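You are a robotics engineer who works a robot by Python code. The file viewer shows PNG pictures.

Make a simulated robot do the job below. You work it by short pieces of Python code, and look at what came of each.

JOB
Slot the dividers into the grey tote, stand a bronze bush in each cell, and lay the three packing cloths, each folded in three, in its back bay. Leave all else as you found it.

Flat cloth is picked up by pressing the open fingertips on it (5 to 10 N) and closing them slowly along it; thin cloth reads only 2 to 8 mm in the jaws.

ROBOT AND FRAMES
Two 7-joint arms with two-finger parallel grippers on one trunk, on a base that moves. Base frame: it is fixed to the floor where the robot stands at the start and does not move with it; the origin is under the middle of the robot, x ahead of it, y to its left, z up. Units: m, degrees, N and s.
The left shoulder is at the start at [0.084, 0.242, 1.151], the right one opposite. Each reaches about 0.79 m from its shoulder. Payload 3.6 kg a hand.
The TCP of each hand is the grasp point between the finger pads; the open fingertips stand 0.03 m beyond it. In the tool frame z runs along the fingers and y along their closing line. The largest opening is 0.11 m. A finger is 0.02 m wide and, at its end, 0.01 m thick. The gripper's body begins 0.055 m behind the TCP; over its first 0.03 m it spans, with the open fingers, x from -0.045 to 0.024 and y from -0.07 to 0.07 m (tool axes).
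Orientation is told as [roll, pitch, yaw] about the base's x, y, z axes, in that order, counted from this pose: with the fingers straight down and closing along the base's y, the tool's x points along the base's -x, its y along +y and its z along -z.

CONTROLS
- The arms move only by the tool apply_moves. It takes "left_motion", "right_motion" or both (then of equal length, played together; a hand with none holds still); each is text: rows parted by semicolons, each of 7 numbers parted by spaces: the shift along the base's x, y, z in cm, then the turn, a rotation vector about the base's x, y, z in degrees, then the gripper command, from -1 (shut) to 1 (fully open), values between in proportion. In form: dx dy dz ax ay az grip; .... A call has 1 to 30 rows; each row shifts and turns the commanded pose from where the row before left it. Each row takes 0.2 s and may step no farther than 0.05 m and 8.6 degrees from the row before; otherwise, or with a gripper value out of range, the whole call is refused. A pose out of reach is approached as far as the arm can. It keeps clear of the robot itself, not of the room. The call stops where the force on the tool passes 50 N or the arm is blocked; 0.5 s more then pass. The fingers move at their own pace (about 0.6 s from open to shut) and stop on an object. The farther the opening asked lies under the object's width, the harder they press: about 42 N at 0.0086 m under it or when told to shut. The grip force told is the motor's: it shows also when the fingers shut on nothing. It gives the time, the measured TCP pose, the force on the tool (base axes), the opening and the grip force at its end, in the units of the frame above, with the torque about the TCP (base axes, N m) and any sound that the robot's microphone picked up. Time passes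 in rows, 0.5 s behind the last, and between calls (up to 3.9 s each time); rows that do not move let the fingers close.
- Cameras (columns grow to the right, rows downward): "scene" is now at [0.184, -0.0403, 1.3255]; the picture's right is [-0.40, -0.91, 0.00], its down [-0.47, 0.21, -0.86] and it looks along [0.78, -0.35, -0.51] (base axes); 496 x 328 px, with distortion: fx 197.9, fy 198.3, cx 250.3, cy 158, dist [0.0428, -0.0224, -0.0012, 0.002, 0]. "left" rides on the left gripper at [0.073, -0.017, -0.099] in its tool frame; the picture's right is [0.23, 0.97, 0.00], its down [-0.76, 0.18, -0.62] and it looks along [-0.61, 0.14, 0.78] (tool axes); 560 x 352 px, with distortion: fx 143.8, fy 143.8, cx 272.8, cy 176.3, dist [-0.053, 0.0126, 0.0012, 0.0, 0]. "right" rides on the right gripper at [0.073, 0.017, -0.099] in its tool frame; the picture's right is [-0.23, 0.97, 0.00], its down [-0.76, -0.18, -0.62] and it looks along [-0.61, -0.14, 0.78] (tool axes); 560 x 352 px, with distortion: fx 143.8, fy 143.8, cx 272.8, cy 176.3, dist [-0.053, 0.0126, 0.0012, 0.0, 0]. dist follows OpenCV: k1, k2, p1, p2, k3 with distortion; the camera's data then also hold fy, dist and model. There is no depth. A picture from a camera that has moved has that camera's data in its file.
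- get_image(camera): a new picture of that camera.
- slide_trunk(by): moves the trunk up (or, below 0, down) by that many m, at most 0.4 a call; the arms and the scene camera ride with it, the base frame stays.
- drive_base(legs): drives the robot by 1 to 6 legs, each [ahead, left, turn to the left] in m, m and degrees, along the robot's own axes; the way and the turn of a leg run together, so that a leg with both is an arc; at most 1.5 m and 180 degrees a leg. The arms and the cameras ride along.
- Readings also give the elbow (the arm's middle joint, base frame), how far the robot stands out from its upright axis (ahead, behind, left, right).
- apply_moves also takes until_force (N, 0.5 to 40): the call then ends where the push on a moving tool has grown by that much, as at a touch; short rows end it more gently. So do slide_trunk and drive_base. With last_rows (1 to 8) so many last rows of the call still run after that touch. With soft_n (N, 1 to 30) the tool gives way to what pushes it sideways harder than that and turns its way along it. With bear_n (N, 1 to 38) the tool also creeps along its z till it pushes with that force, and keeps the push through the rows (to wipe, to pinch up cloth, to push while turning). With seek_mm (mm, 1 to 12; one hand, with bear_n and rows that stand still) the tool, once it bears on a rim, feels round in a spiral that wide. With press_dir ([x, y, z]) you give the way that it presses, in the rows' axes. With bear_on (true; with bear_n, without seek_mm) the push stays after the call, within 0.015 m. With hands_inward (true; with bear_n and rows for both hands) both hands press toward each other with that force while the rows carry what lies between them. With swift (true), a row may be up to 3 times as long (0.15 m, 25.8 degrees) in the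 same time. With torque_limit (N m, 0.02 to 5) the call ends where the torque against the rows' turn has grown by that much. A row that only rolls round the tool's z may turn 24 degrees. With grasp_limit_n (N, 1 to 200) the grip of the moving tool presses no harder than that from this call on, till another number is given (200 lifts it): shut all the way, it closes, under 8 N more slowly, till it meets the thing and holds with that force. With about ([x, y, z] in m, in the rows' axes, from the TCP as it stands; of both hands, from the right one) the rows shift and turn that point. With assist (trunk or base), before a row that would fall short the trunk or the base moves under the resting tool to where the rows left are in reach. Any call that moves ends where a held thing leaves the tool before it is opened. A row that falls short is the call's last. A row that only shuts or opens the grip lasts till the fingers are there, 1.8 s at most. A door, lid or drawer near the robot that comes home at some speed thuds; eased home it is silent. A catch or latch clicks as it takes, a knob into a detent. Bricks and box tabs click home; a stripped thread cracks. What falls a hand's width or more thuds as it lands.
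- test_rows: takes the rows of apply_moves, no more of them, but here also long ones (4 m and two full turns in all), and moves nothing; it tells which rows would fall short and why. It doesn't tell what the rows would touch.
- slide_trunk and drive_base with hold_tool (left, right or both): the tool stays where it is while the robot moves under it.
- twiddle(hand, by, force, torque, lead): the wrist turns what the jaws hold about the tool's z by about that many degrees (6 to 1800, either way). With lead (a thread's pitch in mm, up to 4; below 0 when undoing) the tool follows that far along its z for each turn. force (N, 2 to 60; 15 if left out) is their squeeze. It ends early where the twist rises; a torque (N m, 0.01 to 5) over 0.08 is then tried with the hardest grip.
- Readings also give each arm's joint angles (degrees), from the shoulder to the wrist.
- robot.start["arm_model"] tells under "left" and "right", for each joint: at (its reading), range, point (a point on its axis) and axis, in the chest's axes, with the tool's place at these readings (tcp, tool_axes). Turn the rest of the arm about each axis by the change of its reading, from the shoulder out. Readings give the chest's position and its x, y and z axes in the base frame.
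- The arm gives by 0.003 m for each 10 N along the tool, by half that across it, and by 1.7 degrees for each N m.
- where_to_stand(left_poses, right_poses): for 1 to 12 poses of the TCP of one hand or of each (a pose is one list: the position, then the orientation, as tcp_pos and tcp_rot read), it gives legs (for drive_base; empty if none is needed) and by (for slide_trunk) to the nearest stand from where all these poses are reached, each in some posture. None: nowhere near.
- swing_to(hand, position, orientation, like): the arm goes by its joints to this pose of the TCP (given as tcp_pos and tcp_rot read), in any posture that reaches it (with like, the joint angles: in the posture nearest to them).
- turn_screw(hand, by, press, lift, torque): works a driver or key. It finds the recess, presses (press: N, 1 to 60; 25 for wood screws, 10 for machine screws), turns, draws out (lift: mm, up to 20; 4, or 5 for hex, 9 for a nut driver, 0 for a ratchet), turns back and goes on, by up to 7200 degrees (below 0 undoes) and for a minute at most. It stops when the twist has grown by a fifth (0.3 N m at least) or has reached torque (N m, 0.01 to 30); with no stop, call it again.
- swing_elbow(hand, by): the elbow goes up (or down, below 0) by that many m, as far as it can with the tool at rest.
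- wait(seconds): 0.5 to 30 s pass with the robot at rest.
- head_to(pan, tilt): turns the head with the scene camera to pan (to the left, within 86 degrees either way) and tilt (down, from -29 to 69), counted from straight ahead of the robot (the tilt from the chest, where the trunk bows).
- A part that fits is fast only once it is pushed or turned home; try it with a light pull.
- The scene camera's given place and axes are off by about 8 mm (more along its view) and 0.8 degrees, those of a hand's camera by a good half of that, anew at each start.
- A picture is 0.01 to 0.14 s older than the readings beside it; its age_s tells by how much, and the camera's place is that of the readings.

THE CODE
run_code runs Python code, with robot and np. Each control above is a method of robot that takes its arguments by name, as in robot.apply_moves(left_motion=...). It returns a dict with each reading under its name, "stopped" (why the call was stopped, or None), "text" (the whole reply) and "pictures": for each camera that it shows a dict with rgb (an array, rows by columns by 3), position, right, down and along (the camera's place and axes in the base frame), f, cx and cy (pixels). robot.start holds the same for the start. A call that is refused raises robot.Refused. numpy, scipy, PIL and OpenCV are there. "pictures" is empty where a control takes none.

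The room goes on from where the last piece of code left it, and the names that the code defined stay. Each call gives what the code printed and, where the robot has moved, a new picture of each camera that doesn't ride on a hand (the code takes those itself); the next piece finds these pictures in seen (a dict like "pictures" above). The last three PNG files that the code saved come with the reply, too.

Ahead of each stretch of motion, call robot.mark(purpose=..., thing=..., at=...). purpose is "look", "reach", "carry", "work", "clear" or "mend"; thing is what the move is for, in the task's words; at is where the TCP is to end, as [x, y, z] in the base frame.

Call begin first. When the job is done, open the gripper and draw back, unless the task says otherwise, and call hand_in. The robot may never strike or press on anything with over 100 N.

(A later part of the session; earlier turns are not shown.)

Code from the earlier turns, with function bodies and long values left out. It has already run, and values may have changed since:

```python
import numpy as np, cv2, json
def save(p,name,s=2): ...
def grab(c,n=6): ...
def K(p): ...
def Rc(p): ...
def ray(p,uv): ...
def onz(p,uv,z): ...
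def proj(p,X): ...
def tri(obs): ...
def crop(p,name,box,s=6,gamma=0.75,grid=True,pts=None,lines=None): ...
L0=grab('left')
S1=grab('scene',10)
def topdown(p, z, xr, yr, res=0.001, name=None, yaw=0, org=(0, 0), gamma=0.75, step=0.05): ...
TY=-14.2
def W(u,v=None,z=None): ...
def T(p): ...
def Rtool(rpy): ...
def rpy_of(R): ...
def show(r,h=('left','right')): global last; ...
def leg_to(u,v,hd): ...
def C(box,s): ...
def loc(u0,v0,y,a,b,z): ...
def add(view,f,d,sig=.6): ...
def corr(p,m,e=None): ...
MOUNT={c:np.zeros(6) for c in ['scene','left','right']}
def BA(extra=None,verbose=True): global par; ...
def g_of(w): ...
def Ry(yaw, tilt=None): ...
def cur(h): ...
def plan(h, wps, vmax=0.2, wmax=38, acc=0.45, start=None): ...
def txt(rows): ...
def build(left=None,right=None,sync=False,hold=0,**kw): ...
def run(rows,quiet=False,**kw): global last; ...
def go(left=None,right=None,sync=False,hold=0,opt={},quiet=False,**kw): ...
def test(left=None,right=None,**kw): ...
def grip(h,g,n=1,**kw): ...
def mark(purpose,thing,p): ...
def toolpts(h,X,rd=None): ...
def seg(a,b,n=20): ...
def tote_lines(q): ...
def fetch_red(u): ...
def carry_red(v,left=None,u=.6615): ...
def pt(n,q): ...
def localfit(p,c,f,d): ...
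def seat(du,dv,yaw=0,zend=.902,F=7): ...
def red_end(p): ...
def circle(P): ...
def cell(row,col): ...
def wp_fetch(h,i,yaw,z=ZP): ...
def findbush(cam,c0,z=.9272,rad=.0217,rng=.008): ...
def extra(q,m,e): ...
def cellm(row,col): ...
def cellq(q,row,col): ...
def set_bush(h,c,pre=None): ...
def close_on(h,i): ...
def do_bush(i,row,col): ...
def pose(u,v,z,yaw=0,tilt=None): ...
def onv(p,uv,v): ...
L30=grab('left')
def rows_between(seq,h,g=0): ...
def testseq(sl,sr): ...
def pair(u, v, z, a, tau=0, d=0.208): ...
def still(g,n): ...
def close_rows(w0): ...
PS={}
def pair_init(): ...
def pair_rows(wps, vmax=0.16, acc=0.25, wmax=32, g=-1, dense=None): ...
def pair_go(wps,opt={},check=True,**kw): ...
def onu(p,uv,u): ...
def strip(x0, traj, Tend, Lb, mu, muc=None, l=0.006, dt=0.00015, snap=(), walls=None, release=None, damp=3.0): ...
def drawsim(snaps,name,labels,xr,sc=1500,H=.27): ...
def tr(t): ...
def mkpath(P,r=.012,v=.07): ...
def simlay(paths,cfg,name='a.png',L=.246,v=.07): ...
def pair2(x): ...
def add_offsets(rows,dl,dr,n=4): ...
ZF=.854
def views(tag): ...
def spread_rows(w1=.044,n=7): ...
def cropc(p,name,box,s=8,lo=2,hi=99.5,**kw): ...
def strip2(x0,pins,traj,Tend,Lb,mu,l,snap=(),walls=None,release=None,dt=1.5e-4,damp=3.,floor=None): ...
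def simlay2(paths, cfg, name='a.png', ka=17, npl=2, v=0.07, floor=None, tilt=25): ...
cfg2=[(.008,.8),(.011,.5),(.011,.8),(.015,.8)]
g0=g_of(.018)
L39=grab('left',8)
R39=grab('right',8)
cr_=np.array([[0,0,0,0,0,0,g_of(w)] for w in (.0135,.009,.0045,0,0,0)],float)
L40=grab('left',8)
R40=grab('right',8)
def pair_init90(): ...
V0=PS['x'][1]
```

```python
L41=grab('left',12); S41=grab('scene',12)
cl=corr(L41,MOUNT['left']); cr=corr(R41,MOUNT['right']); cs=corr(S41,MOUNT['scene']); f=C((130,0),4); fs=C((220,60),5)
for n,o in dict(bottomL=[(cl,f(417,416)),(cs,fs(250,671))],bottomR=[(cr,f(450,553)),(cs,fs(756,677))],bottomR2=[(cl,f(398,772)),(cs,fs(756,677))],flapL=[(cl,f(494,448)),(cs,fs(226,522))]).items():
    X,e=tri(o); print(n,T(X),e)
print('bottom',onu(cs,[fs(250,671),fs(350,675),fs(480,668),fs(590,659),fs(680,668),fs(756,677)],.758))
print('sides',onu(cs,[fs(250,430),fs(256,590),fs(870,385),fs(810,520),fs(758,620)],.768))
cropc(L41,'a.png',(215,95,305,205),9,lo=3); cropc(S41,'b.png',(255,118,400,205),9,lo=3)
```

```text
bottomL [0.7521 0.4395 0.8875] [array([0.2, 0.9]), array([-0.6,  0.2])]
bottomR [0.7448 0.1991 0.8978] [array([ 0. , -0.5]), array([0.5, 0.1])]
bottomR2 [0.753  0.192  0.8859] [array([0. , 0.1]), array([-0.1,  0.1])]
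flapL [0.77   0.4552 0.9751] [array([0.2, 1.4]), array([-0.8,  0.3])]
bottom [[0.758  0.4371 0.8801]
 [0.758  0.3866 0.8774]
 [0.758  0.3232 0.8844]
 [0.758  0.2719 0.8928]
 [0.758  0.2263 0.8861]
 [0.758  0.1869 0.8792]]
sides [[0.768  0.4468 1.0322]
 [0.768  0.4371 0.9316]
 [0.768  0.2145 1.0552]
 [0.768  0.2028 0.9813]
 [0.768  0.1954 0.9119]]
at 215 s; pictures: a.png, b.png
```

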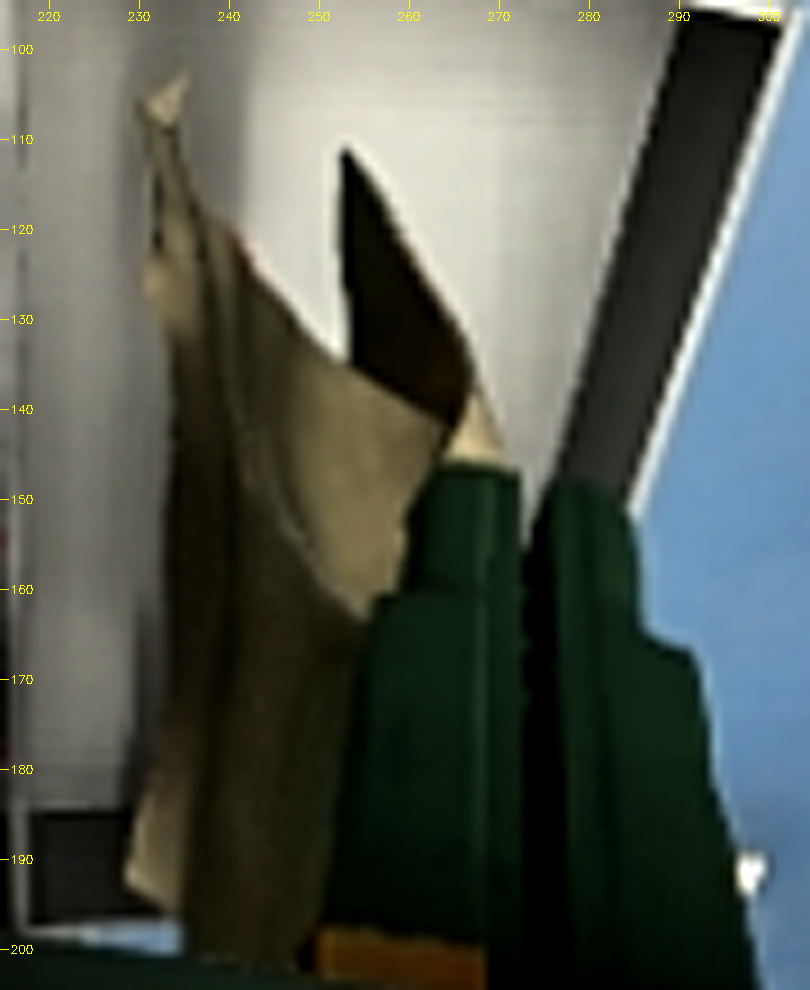

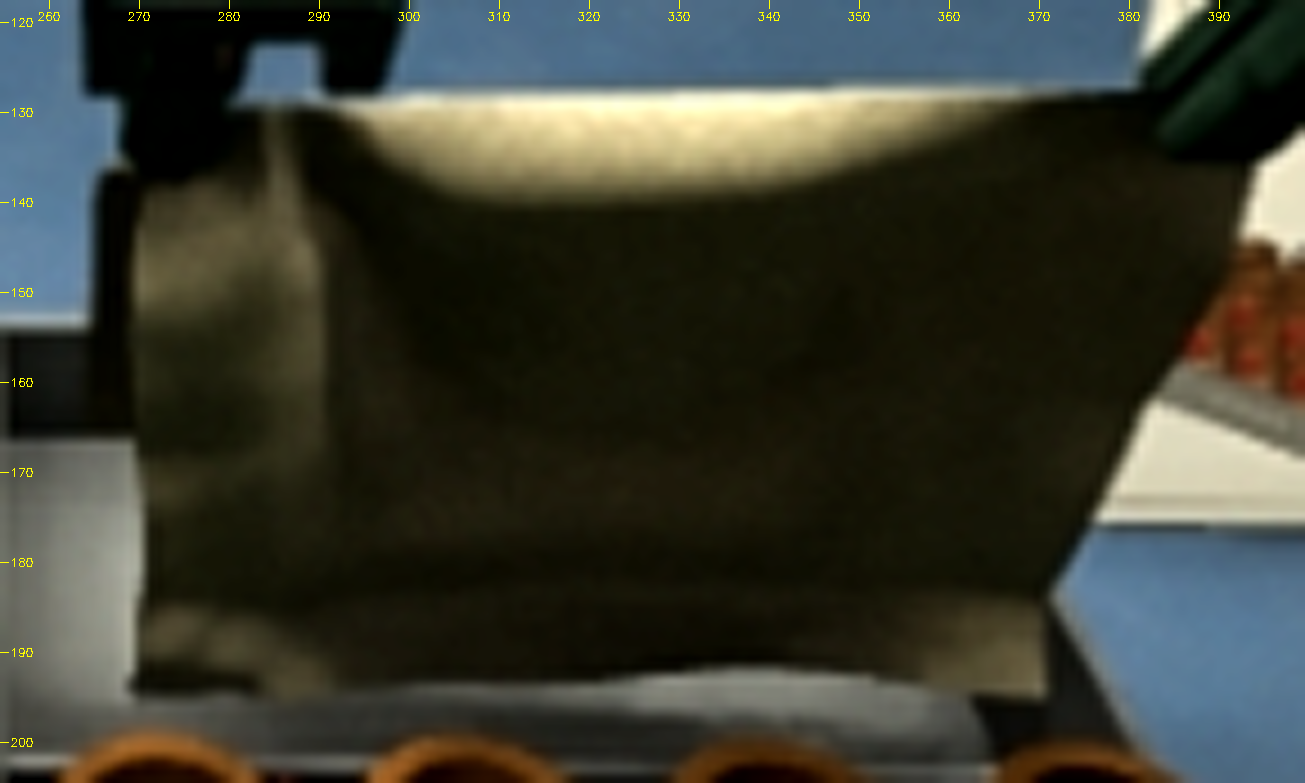

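```python
o=simlay2([[(.748,.196),(.783,.176),(.862,.103),(.803,.066),(.764,.014)],[(.748,.196),(.783,.176),(.862,.103),(.803,.066),(.758,.022)]],cfg2,name='sim.png',tilt=5)
V1=V0+.011
mark('mend','cream packing cloth',(.858,.454,.99))
pair_go([(.758,V1,ZF+.192,90,16,.01),(.788,V1,ZF+.172,90,14,.012),(.861,V1,ZF+.103,90,10)],vmax=.07,acc=.1)
views('42')
f=C((130,0),4)
```

```text
0 (0.008, 0.8) end 0.758  crease1 s 0.090 u 0.848  crease2 s 0.198 u 0.746  top edge u 0.848  hmax 0.008
0 (0.011, 0.5) end 0.759  crease1 s 0.090 u 0.848  crease2 s 0.192 u 0.748  top edge u 0.848  hmax 0.011
0 (0.011, 0.8) end 0.758  crease1 s 0.090 u 0.848  crease2 s 0.192 u 0.750  top edge u 0.850  hmax 0.013
0 (0.015, 0.8) end 0.757  crease1 s 0.090 u 0.846  crease2 s 0.198 u 0.749  top edge u 0.845  hmax 0.016
1 (0.008, 0.8) end 0.756  crease1 s 0.090 u 0.840  crease2 s 0.198 u 0.735  top edge u 0.836  hmax 0.008
1 (0.011, 0.5) end 0.757  crease1 s 0.090 u 0.841  crease2 s 0.198 u 0.738  top edge u 0.838  hmax 0.011
1 (0.011, 0.8) end 0.757  crease1 s 0.090 u 0.843  crease2 s 0.198 u 0.740  top edge u 0.839  hmax 0.011
1 (0.015, 0.8) end 0.756  crease1 s 0.084 u 0.839  crease2 s 0.198 u 0.735  top edge u 0.830  hmax 0.014
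rows 16
t 218.3 stopped: None
left uvz [0.8591 0.4538 0.9845] rpy [10.2, -0.2, -103.9] F [-0.   0.1  0. ] M [-0.02  0.01 -0.01] w 0.0017 gf 42.0 q [102.5, 3.1, -88.8, 70.2, 116.0, -106.3, 10.8]
right uvz [0.853  0.2421 0.9859] rpy [10.3, 0.2, -104.1] F [-0.4 -0.  -0.5] M [-0.01 -0.08 -0.01] w 0.0026 gf 16.2 q [110.1, 44.8, -99.2, 96.2, -120.6, 96.3, -67.5]
   ["left joints allow a turn about the tool's z of: [190.0, -190.0]", "right joints allow a turn about the tool's z of: [260.0, -110.0]"]
at 218 s; pictures: scene, a.png, b.png, c.png
```

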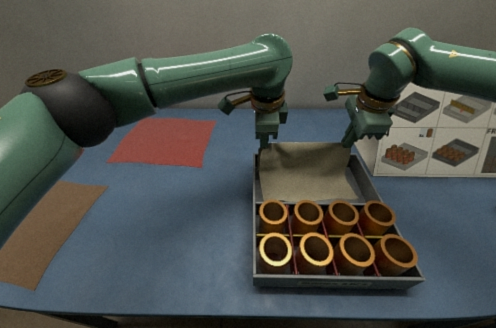

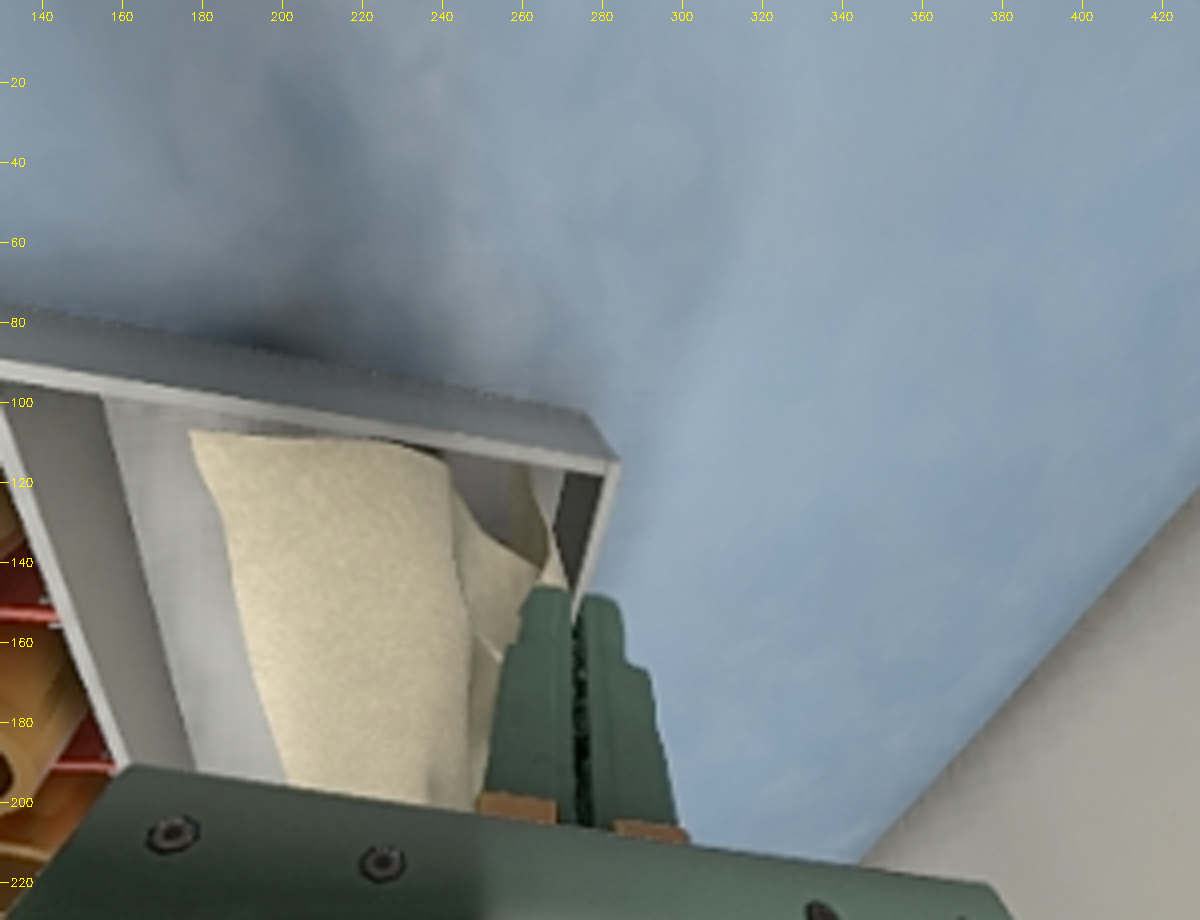

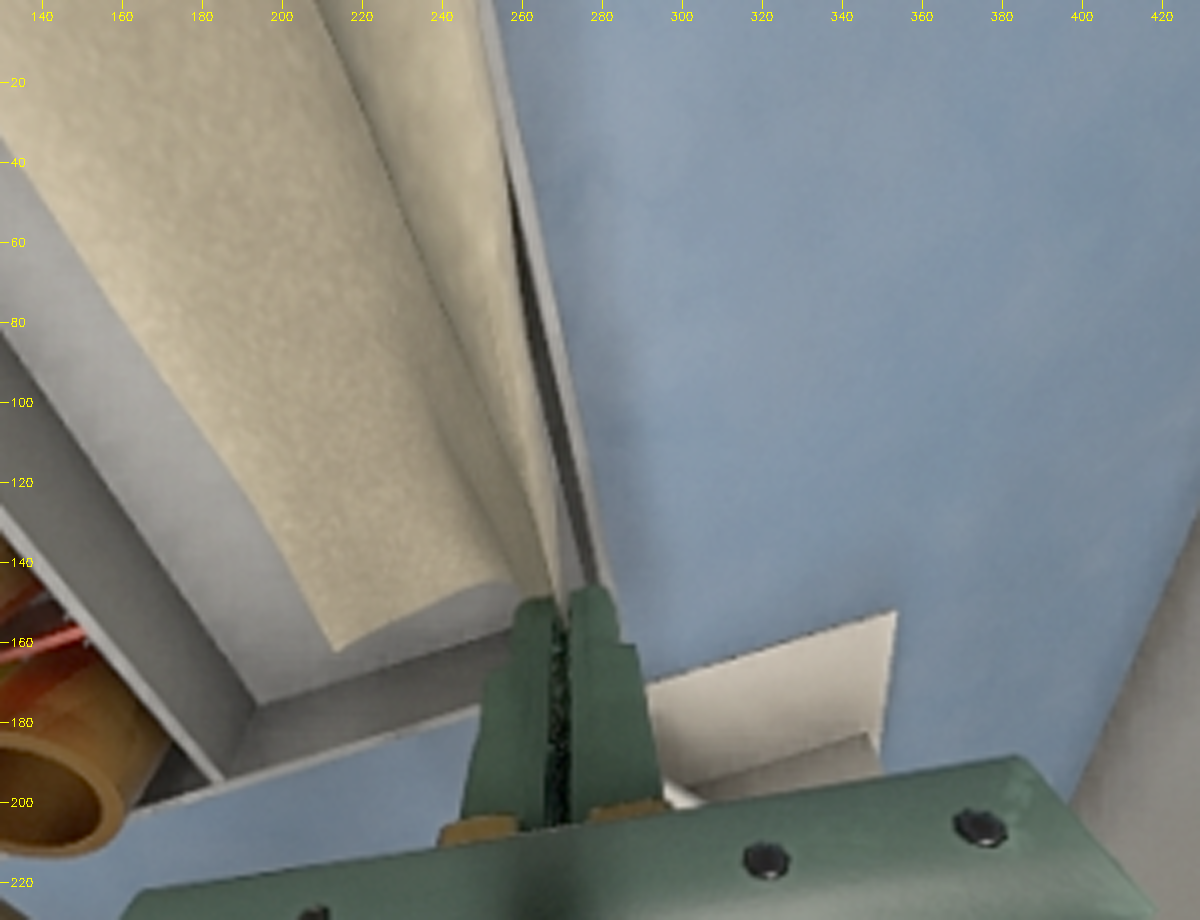

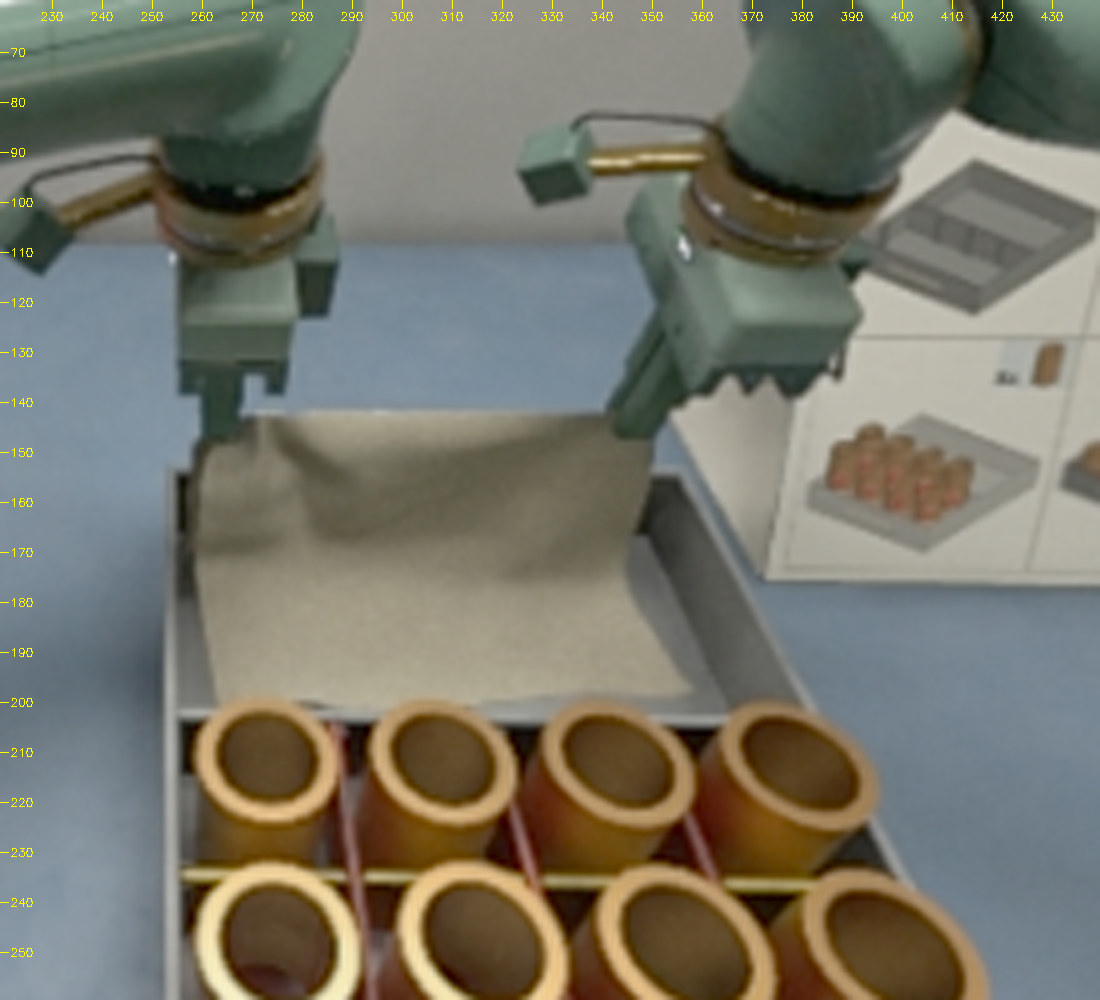

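```python
cl=corr(L42,MOUNT['left']); cr=corr(R42,MOUNT['right'])
e1=T(onz(cl,[f(190,431),f(225,520),f(245,640),f(288,783)],.856)); e2=T(onz(cr,[f(5,150),f(140,345),f(250,495),f(336,651)],.856))
print(e1[:,:2].round(4).tolist(),e2[:,:2].round(4).tolist(),'walls',T(onz(cl,[f(150,590)],.854))[0,0],T(onz(cr,[f(130,520)],.854))[0,0])
ue=(e1[:,0].mean()+e2[:,0].mean()+.004)/2; print(ue)
uf=ue+.012
mark('mend','cream packing cloth',(uf,.454,.897))
pair_go([(.806,V1,ZF+.064,90,6,.015),(uf+.006,V1,ZF+.022,90,4,.008),(uf,V1,ZF+.012,90,4)],vmax=.06,acc=.1)
views('43')
```

```text
[[0.7463, 0.4546], [0.7535, 0.4234], [0.7545, 0.3686], [0.765, 0.2767]] [[0.7477, 0.3772], [0.7525, 0.329], [0.7603, 0.2768], [0.7597, 0.2064]] walls 0.7207692583484996 0.7143207706143085
0.7569410521057502
rows 14
t 221.8 stopped: None
left uvz [0.7702 0.4537 0.8939] rpy [4.1, -0.3, -104.1] F [-0.   0.1  0.2] M [-0.02 -0.03  0.  ] w 0.0017 gf 41.8 q [94.6, 7.7, -94.7, 88.5, 111.4, -100.5, 22.6]
right uvz [0.7637 0.2429 0.8971] rpy [3.9, 0.2, -104.0] F [-0.9  0.4  3.4] M [-0.03 -0.06  0.  ] w 0.0026 gf 16.4 q [100.8, 52.0, -102.2, 112.9, -125.3, 91.8, -55.2]
   ["left joints allow a turn about the tool's z of: [200.0, -190.0]", "right joints allow a turn about the tool's z of: [250.0, -120.0]"]
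at 222 s; pictures: scene, a.png, b.png, c.png
```

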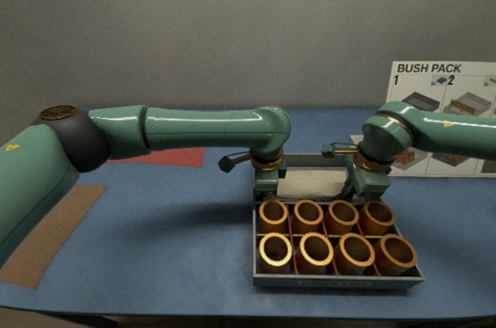

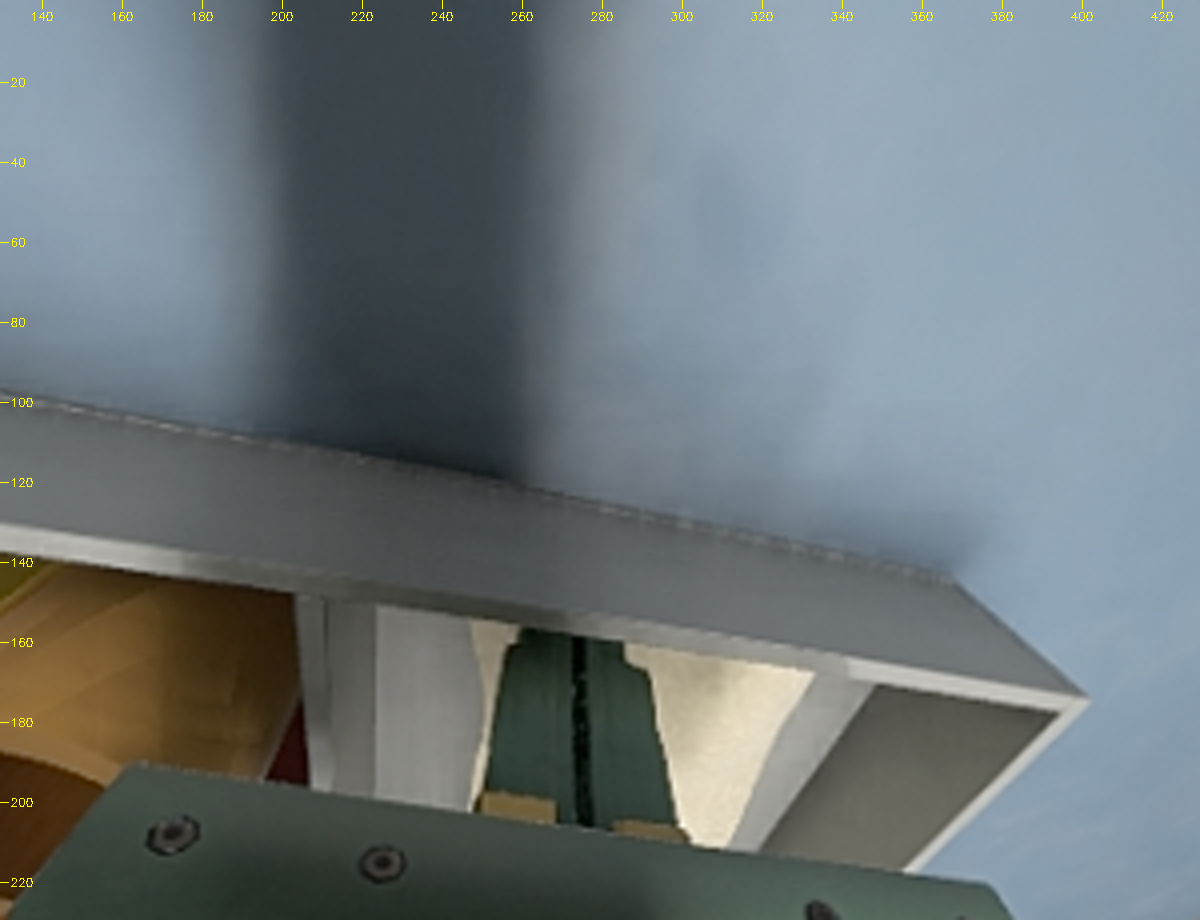

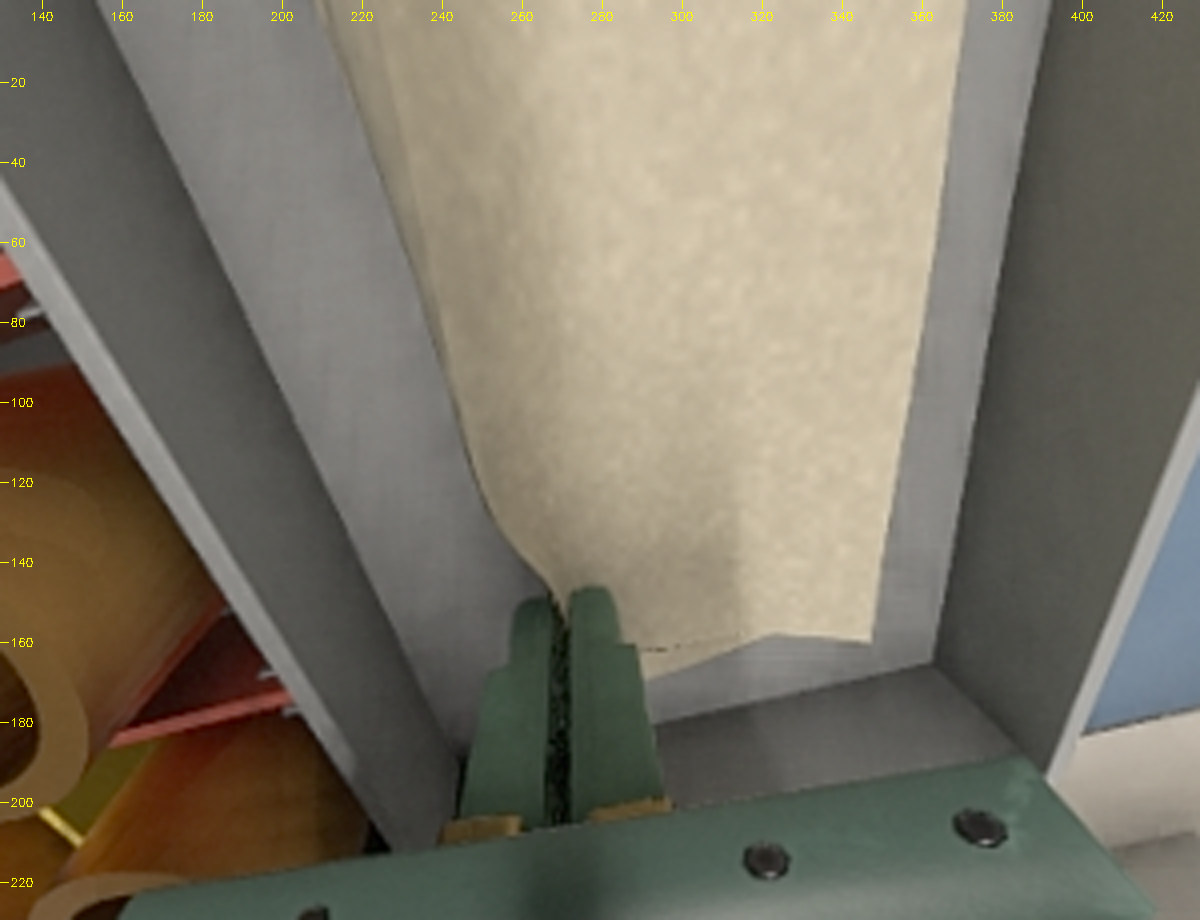

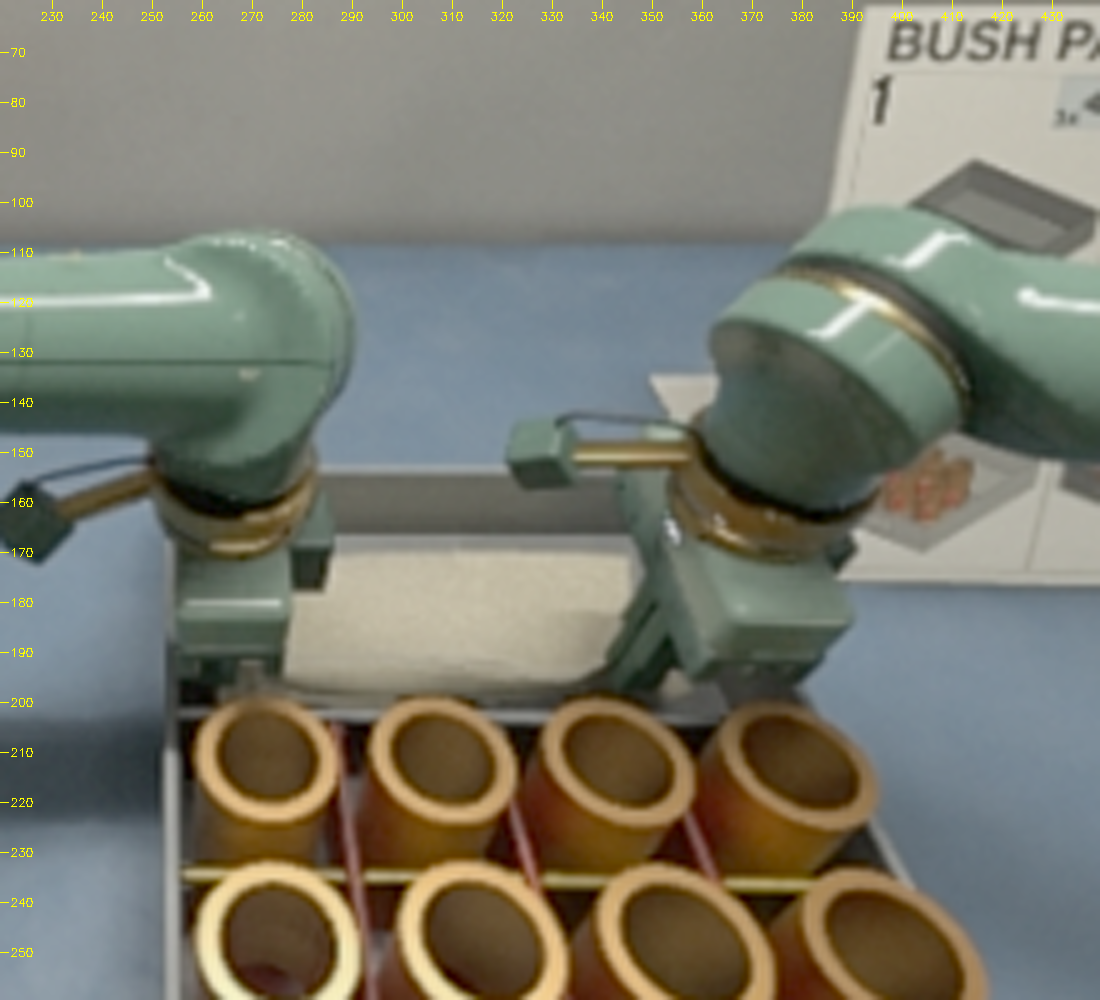

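```python
def release_fold(ztop=1.0,to=None):
    mark('clear','packing cloth',(.78,.45,ztop))
    rows=np.array([np.r_[W(-.002,0,.001)*100,0,0,0,g_of(.009)],np.r_[W(-.003,0,.001)*100,0,0,0,g_of(.018)],np.r_[0,0,0,0,0,0,g_of(.018)]])
    run({'left':rows,'right':rows},quiet=True)
    pl,_=cur('left'); pr,_=cur('right')
    go(left=[dict(p=pl+[0,0,.06],r=.03,v=.09),dict(p=(.76,pl[1]-.01,ztop),R=Ry(-90),g=g_of(.035))],right=[dict(p=pr+[0,0,.06],r=.03,v=.09),dict(p=(.755,pr[1]-.01,ztop),R=Ry(-90),g=g_of(.035))],sync=True)
release_fold()
def inspect(tag,z=.862):
    L,R,S=grab('left',12),grab('right',12),grab('scene',12); globals().update({'L'+tag:L,'R'+tag:R,'S'+tag:S})
    for p,c,n in((L,'left','a.png'),(R,'right','b.png')): topdown(corr(p,MOUNT[c]),z,(.69,.91),(.16,.51),.0003,n,yaw=TY,gamma=1.2,step=.02)
    cropc(S,'c.png',(245,145,395,215),9,lo=3)
inspect('44')
```

```text
t 224.5 stopped: None
left uvz [0.7593 0.4432 1.0003] rpy [0.0, 0.4, -104.0] F [-0.5  0.2  0.2] M [-0.05 -0.05 -0.01] w 0.0356 gf 0.0 q [107.9, 5.7, -91.7, 86.7, 132.6, -109.3, 26.0]
right uvz [0.7549 0.2323 0.9995] rpy [0.4, -0.1, -104.4] F [-0.4 -0.  -0.4] M [-0.   -0.06  0.01] w 0.0356 gf 0.0 q [115.0, 53.5, -100.6, 112.9, -115.6, 106.3, -64.8]
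   ["left joints allow a turn about the tool's z of: [230.0, -180.0]", "right joints allow a turn about the tool's z of: [270.0, -110.0]"]
at 225 s; pictures: scene, a.png, b.png, c.png
```

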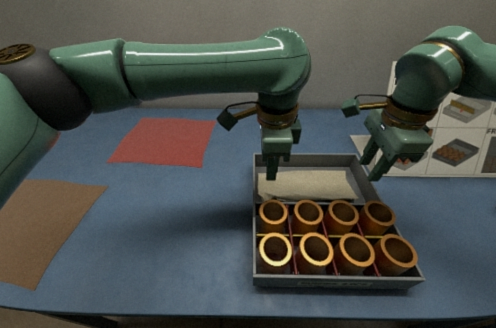

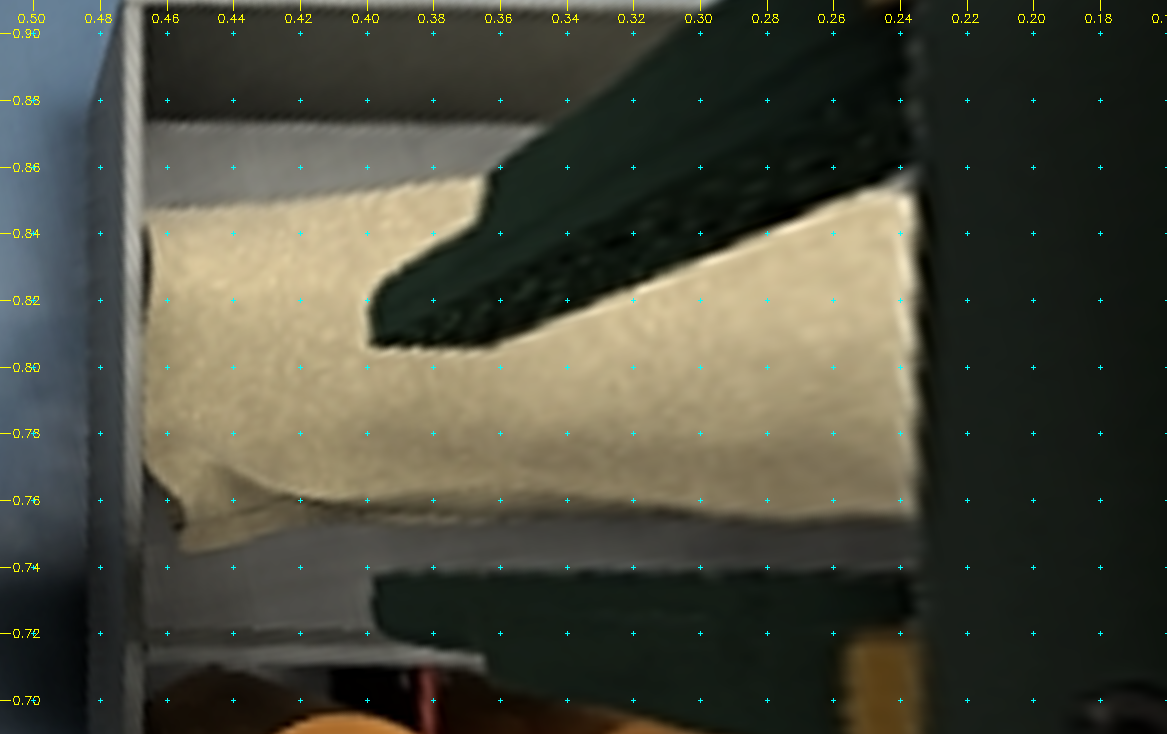

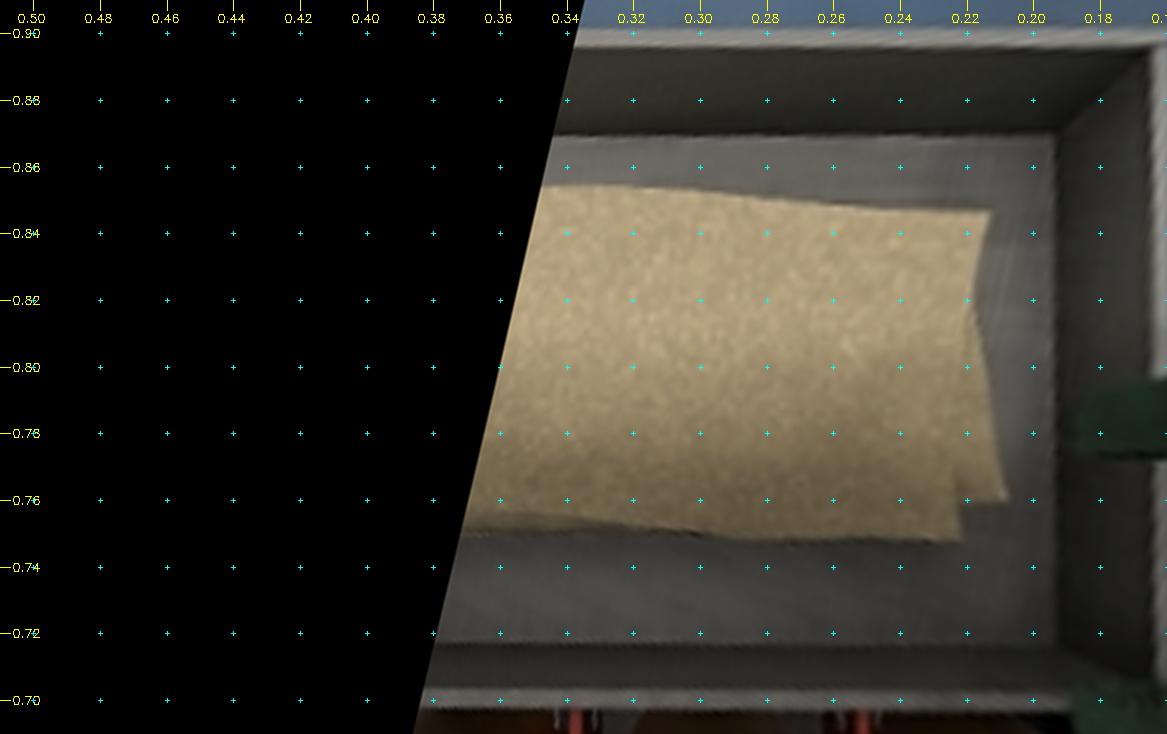

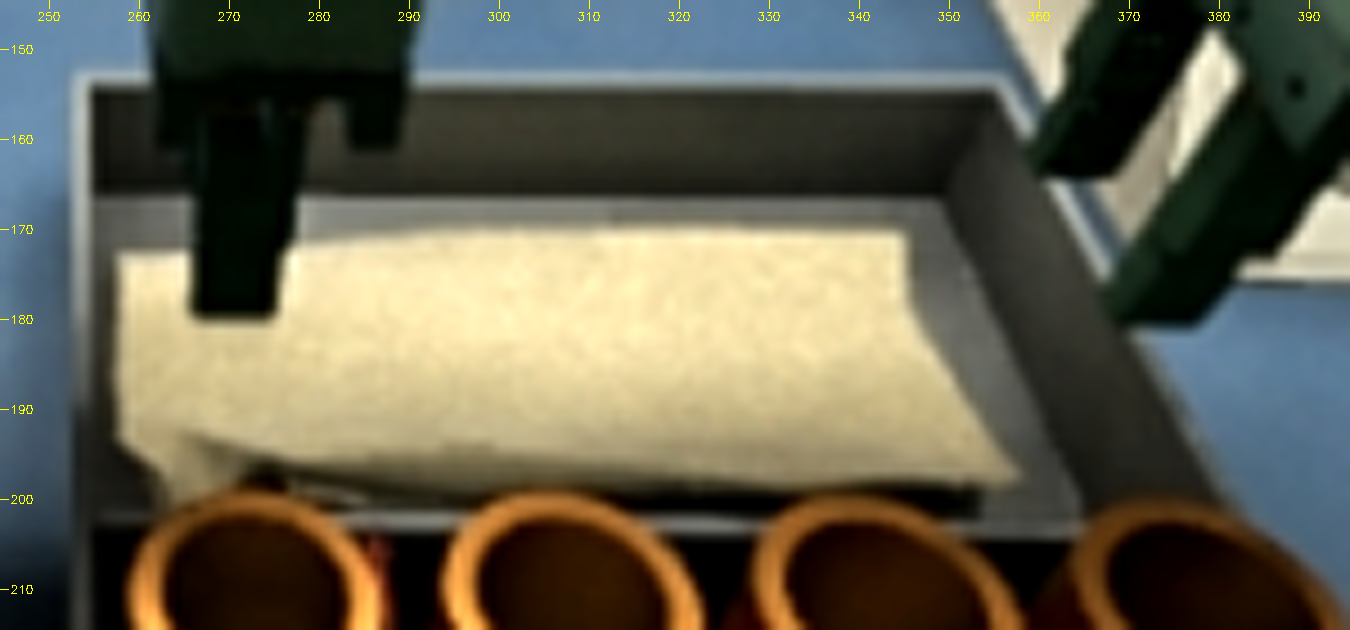

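```python
print('cabinet foot',T(onz(corr(L0,MOUNT['left']),[(445,220),(522,190),(500,188)],.0)).round(2).tolist(),'leg',T(onz(corr(L0,MOUNT['left']),[(367,154)],0)).round(2).tolist(),T(onz(corr(S1,MOUNT['scene']),[(168,239)],0)).round(2).tolist())
print('cab top',T(onz(corr(S1,MOUNT['scene']),[(62,76),(0,77)],1.0)).round(2).tolist(),T(onz(corr(S1,MOUNT['scene']),[(22,175)],0.05)).round(2).tolist())
def outline(p,c,z,seed,box,res=.001,tol=22):
    a=topdown(corr(p,MOUNT[c]),z,box[0],box[1],res,yaw=TY,gamma=1).astype(float)
    m=((a[...,0]-a[...,2])>4).astype(np.uint8); n,lab=cv2.connectedComponents(cv2.morphologyEx(m,cv2.MORPH_OPEN,np.ones((3,3))))
    i,j=int((box[0][1]-seed[0])/res),int((box[1][1]-seed[1])/res); m=(lab==lab[i,j]).astype(np.uint8)
    c=max(cv2.findContours(m,cv2.RETR_EXTERNAL,cv2.CHAIN_APPROX_NONE)[0],key=len)[:,0].astype(float)
    return np.c_[box[0][1]-c[:,1]*res,box[1][1]-c[:,0]*res]
def corners(P):
    return {k:P[np.argmax(P@d)] for k,d in dict(NR=(-1,-1),FR=(1,-1),FL=(1,1),NL=(-1,1)).items()}
P=outline(L30,'left',.8505,(.62,1.0),((.535,.86),(.86,1.22))); CB=corners(P); print(CB)
topdown(corr(L30,MOUNT['left']),.8505,(.52,.86),(.85,1.25),.0004,'a.png',yaw=TY,gamma=1,step=.02)
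```

```text
cabinet foot [[0.79, 3.13, 0.0], [0.07, 3.18, 0.0], [0.16, 2.93, 0.0]] leg [[0.58, 1.16, 0.0]] [[0.57, 1.16, 0.0]]
cab top [[0.7, 2.5, 1.0], [0.36, 2.98, 1.0]] [[0.11, 3.04, 0.05]]
{'NR': array([0.555, 0.9  ]), 'FR': array([0.804, 0.884]), 'FL': array([0.825, 1.178]), 'NL': array([0.581, 1.199])}
at 225 s; pictures: a.png
```

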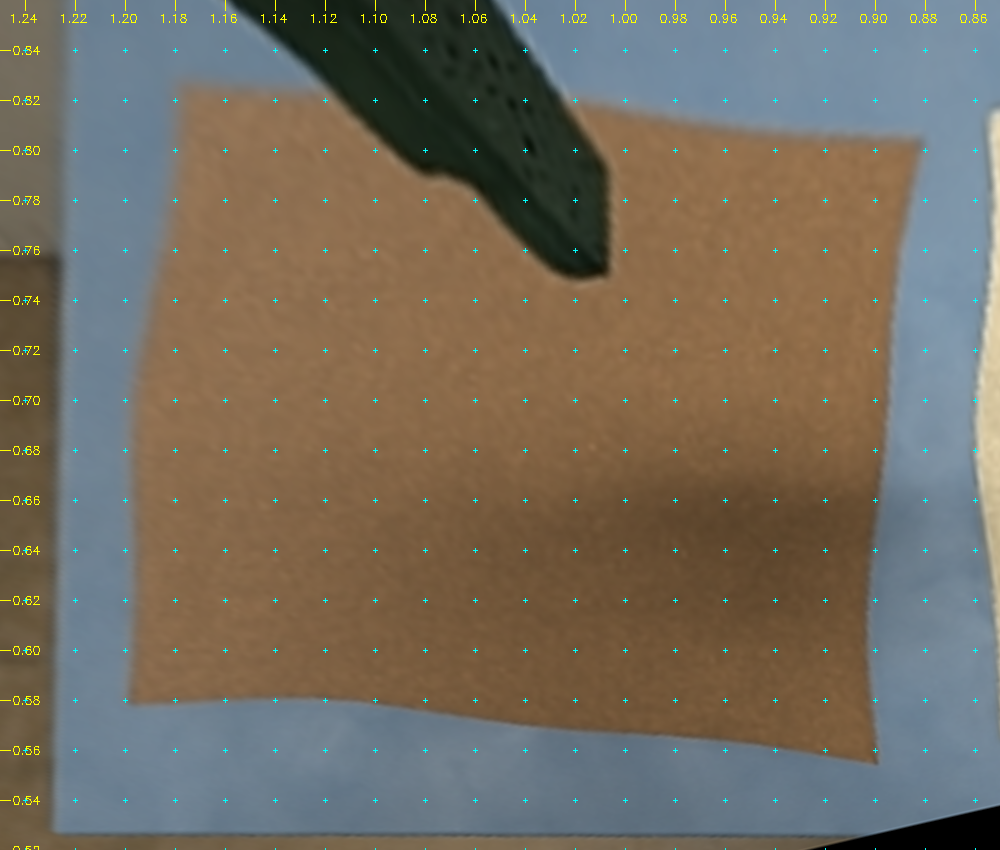

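```python
W0=.035
mark('reach','brown packing cloth',(.789,.984,.88))
r=robot.drive_base(legs=[leg_to(.287,.85,TY)]); show(r); print(T(r['robot x, y, heading'][:2]+[0]),r['robot x, y, heading'][2])
S45=grab('scene',8)
topdown(corr(S45,MOUNT['scene']),.8505,(.48,1.25),(.4,1.3),.0008,'a.png',yaw=TY,gamma=1)
wl=[dict(p=(.789,.984,.97),R=Ry(-184.5),g=g_of(W0),r=.04),dict(p=(.789,.984,.888),v=.08)]
wr=[dict(p=(.64,.80,1.0),R=Ry(-140),r=.08),dict(p=(.592,.9995,.965),R=Ry(-184.5),g=g_of(W0),r=.04),dict(p=(.592,.9995,.888),v=.08)]
test(left=wl,right=wr,sync=True)
```

```text
t 227.2 stopped: None
left uvz [0.7599 0.8119 1.    ] rpy [0.0, 0.4, -104.4] F [-0.3 -0.1  0. ] M [ 0.02 -0.04  0.  ] w 0.0356 gf 0.1 q [107.9, 5.7, -91.7, 86.7, 132.6, -109.3, 26.0]
right uvz [0.7538 0.601  0.9994] rpy [0.4, -0.1, -104.8] F [-0.   0.4 -0.4] M [-0.07 -0.02  0.01] w 0.0356 gf 0.1 q [115.0, 53.6, -100.6, 113.0, -115.6, 106.3, -64.8]
[0.2903 0.8476 0.    ] -14.2
rows {'left': 20, 'right': 20}
every row is in reach
at 227 s; pictures: scene, a.png
```

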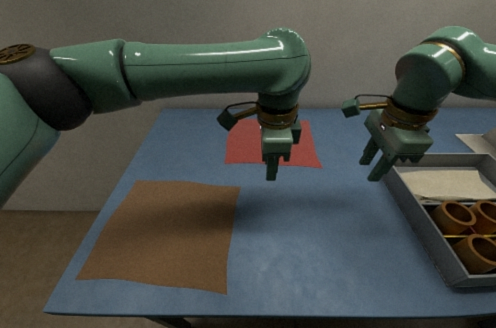

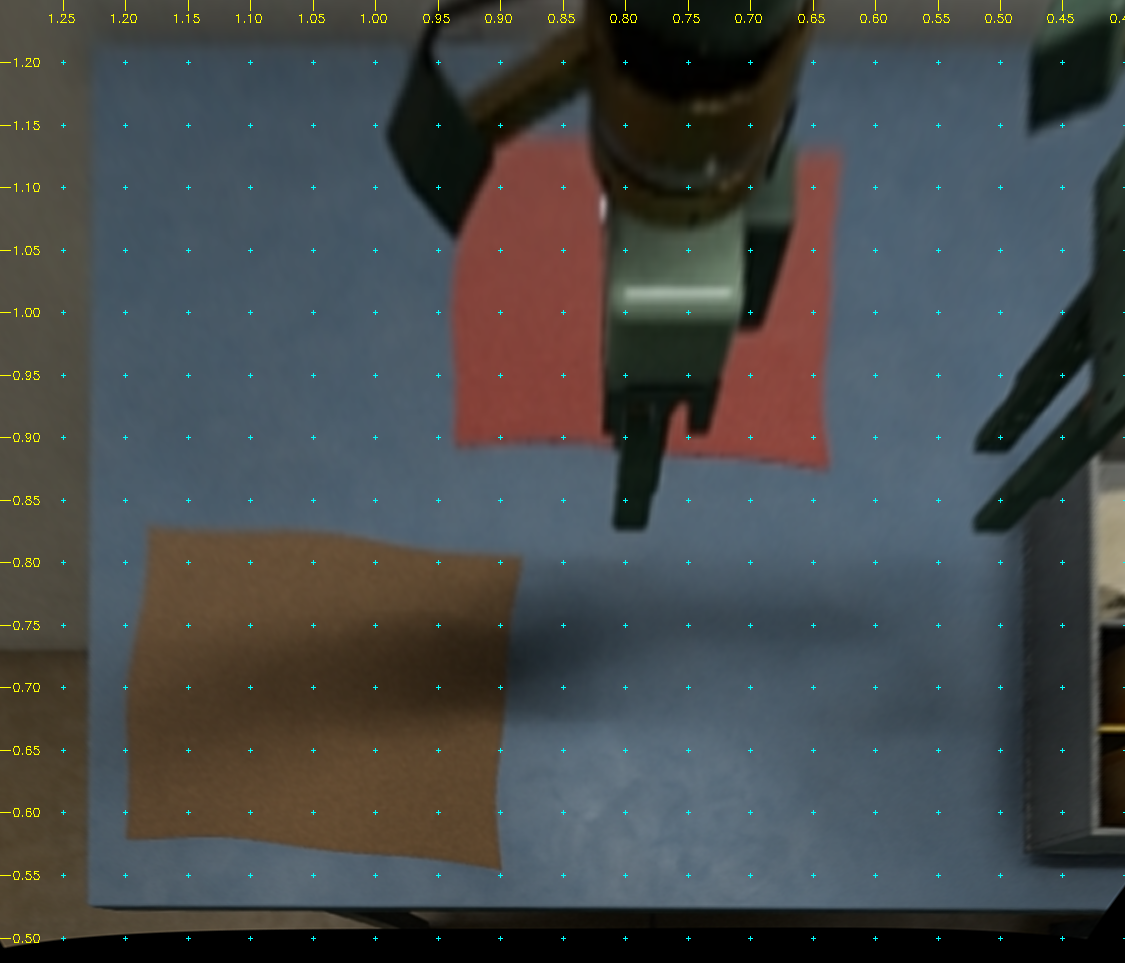

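```python
wl=[dict(p=(.791,.988,.97),R=Ry(-184.5),g=g_of(W0),r=.04),dict(p=(.791,.988,.886),v=.08)]
wr=[dict(p=(.64,.80,1.0),R=Ry(-140),r=.08),dict(p=(.587,1.0035,.965),R=Ry(-184.5),g=g_of(W0),r=.04),dict(p=(.587,1.0035,.888),v=.08)]
go(left=wl,right=wr,sync=True)
L46=grab('left'); R46=grab('right')
topdown(corr(L46,MOUNT['left']),.849,(.70,.86),(.85,1.25),.0004,'a.png',yaw=TY,gamma=1,step=.02)
topdown(corr(R46,MOUNT['right']),.851,(.52,.70),(.85,1.25),.0004,'b.png',yaw=TY,gamma=1,step=.02)
```

```text
t 232.2 stopped: None
left uvz [0.7916 0.9869 0.8858] rpy [0.2, 0.0, 161.2] F [ 0.  -0.4 -0.1] M [ 0.05  0.01 -0.01] w 0.0356 gf 0.0 q [72.9, 30.6, -66.6, 98.8, 112.6, -126.4, -78.6]
right uvz [0.5873 1.0027 0.8878] rpy [-0.1, -0.3, 161.6] F [-0.1  0.2 -0.1] M [-0.03 -0.03  0.01] w 0.0356 gf 0.1 q [86.7, -16.4, -93.5, 92.7, -138.7, 110.6, 77.7]
   ["left joints allow a turn about the tool's z of: [110.0, -280.0]", "right joints allow a turn about the tool's z of: [110.0, -260.0]"]
at 232 s; pictures: scene, a.png, b.png
```

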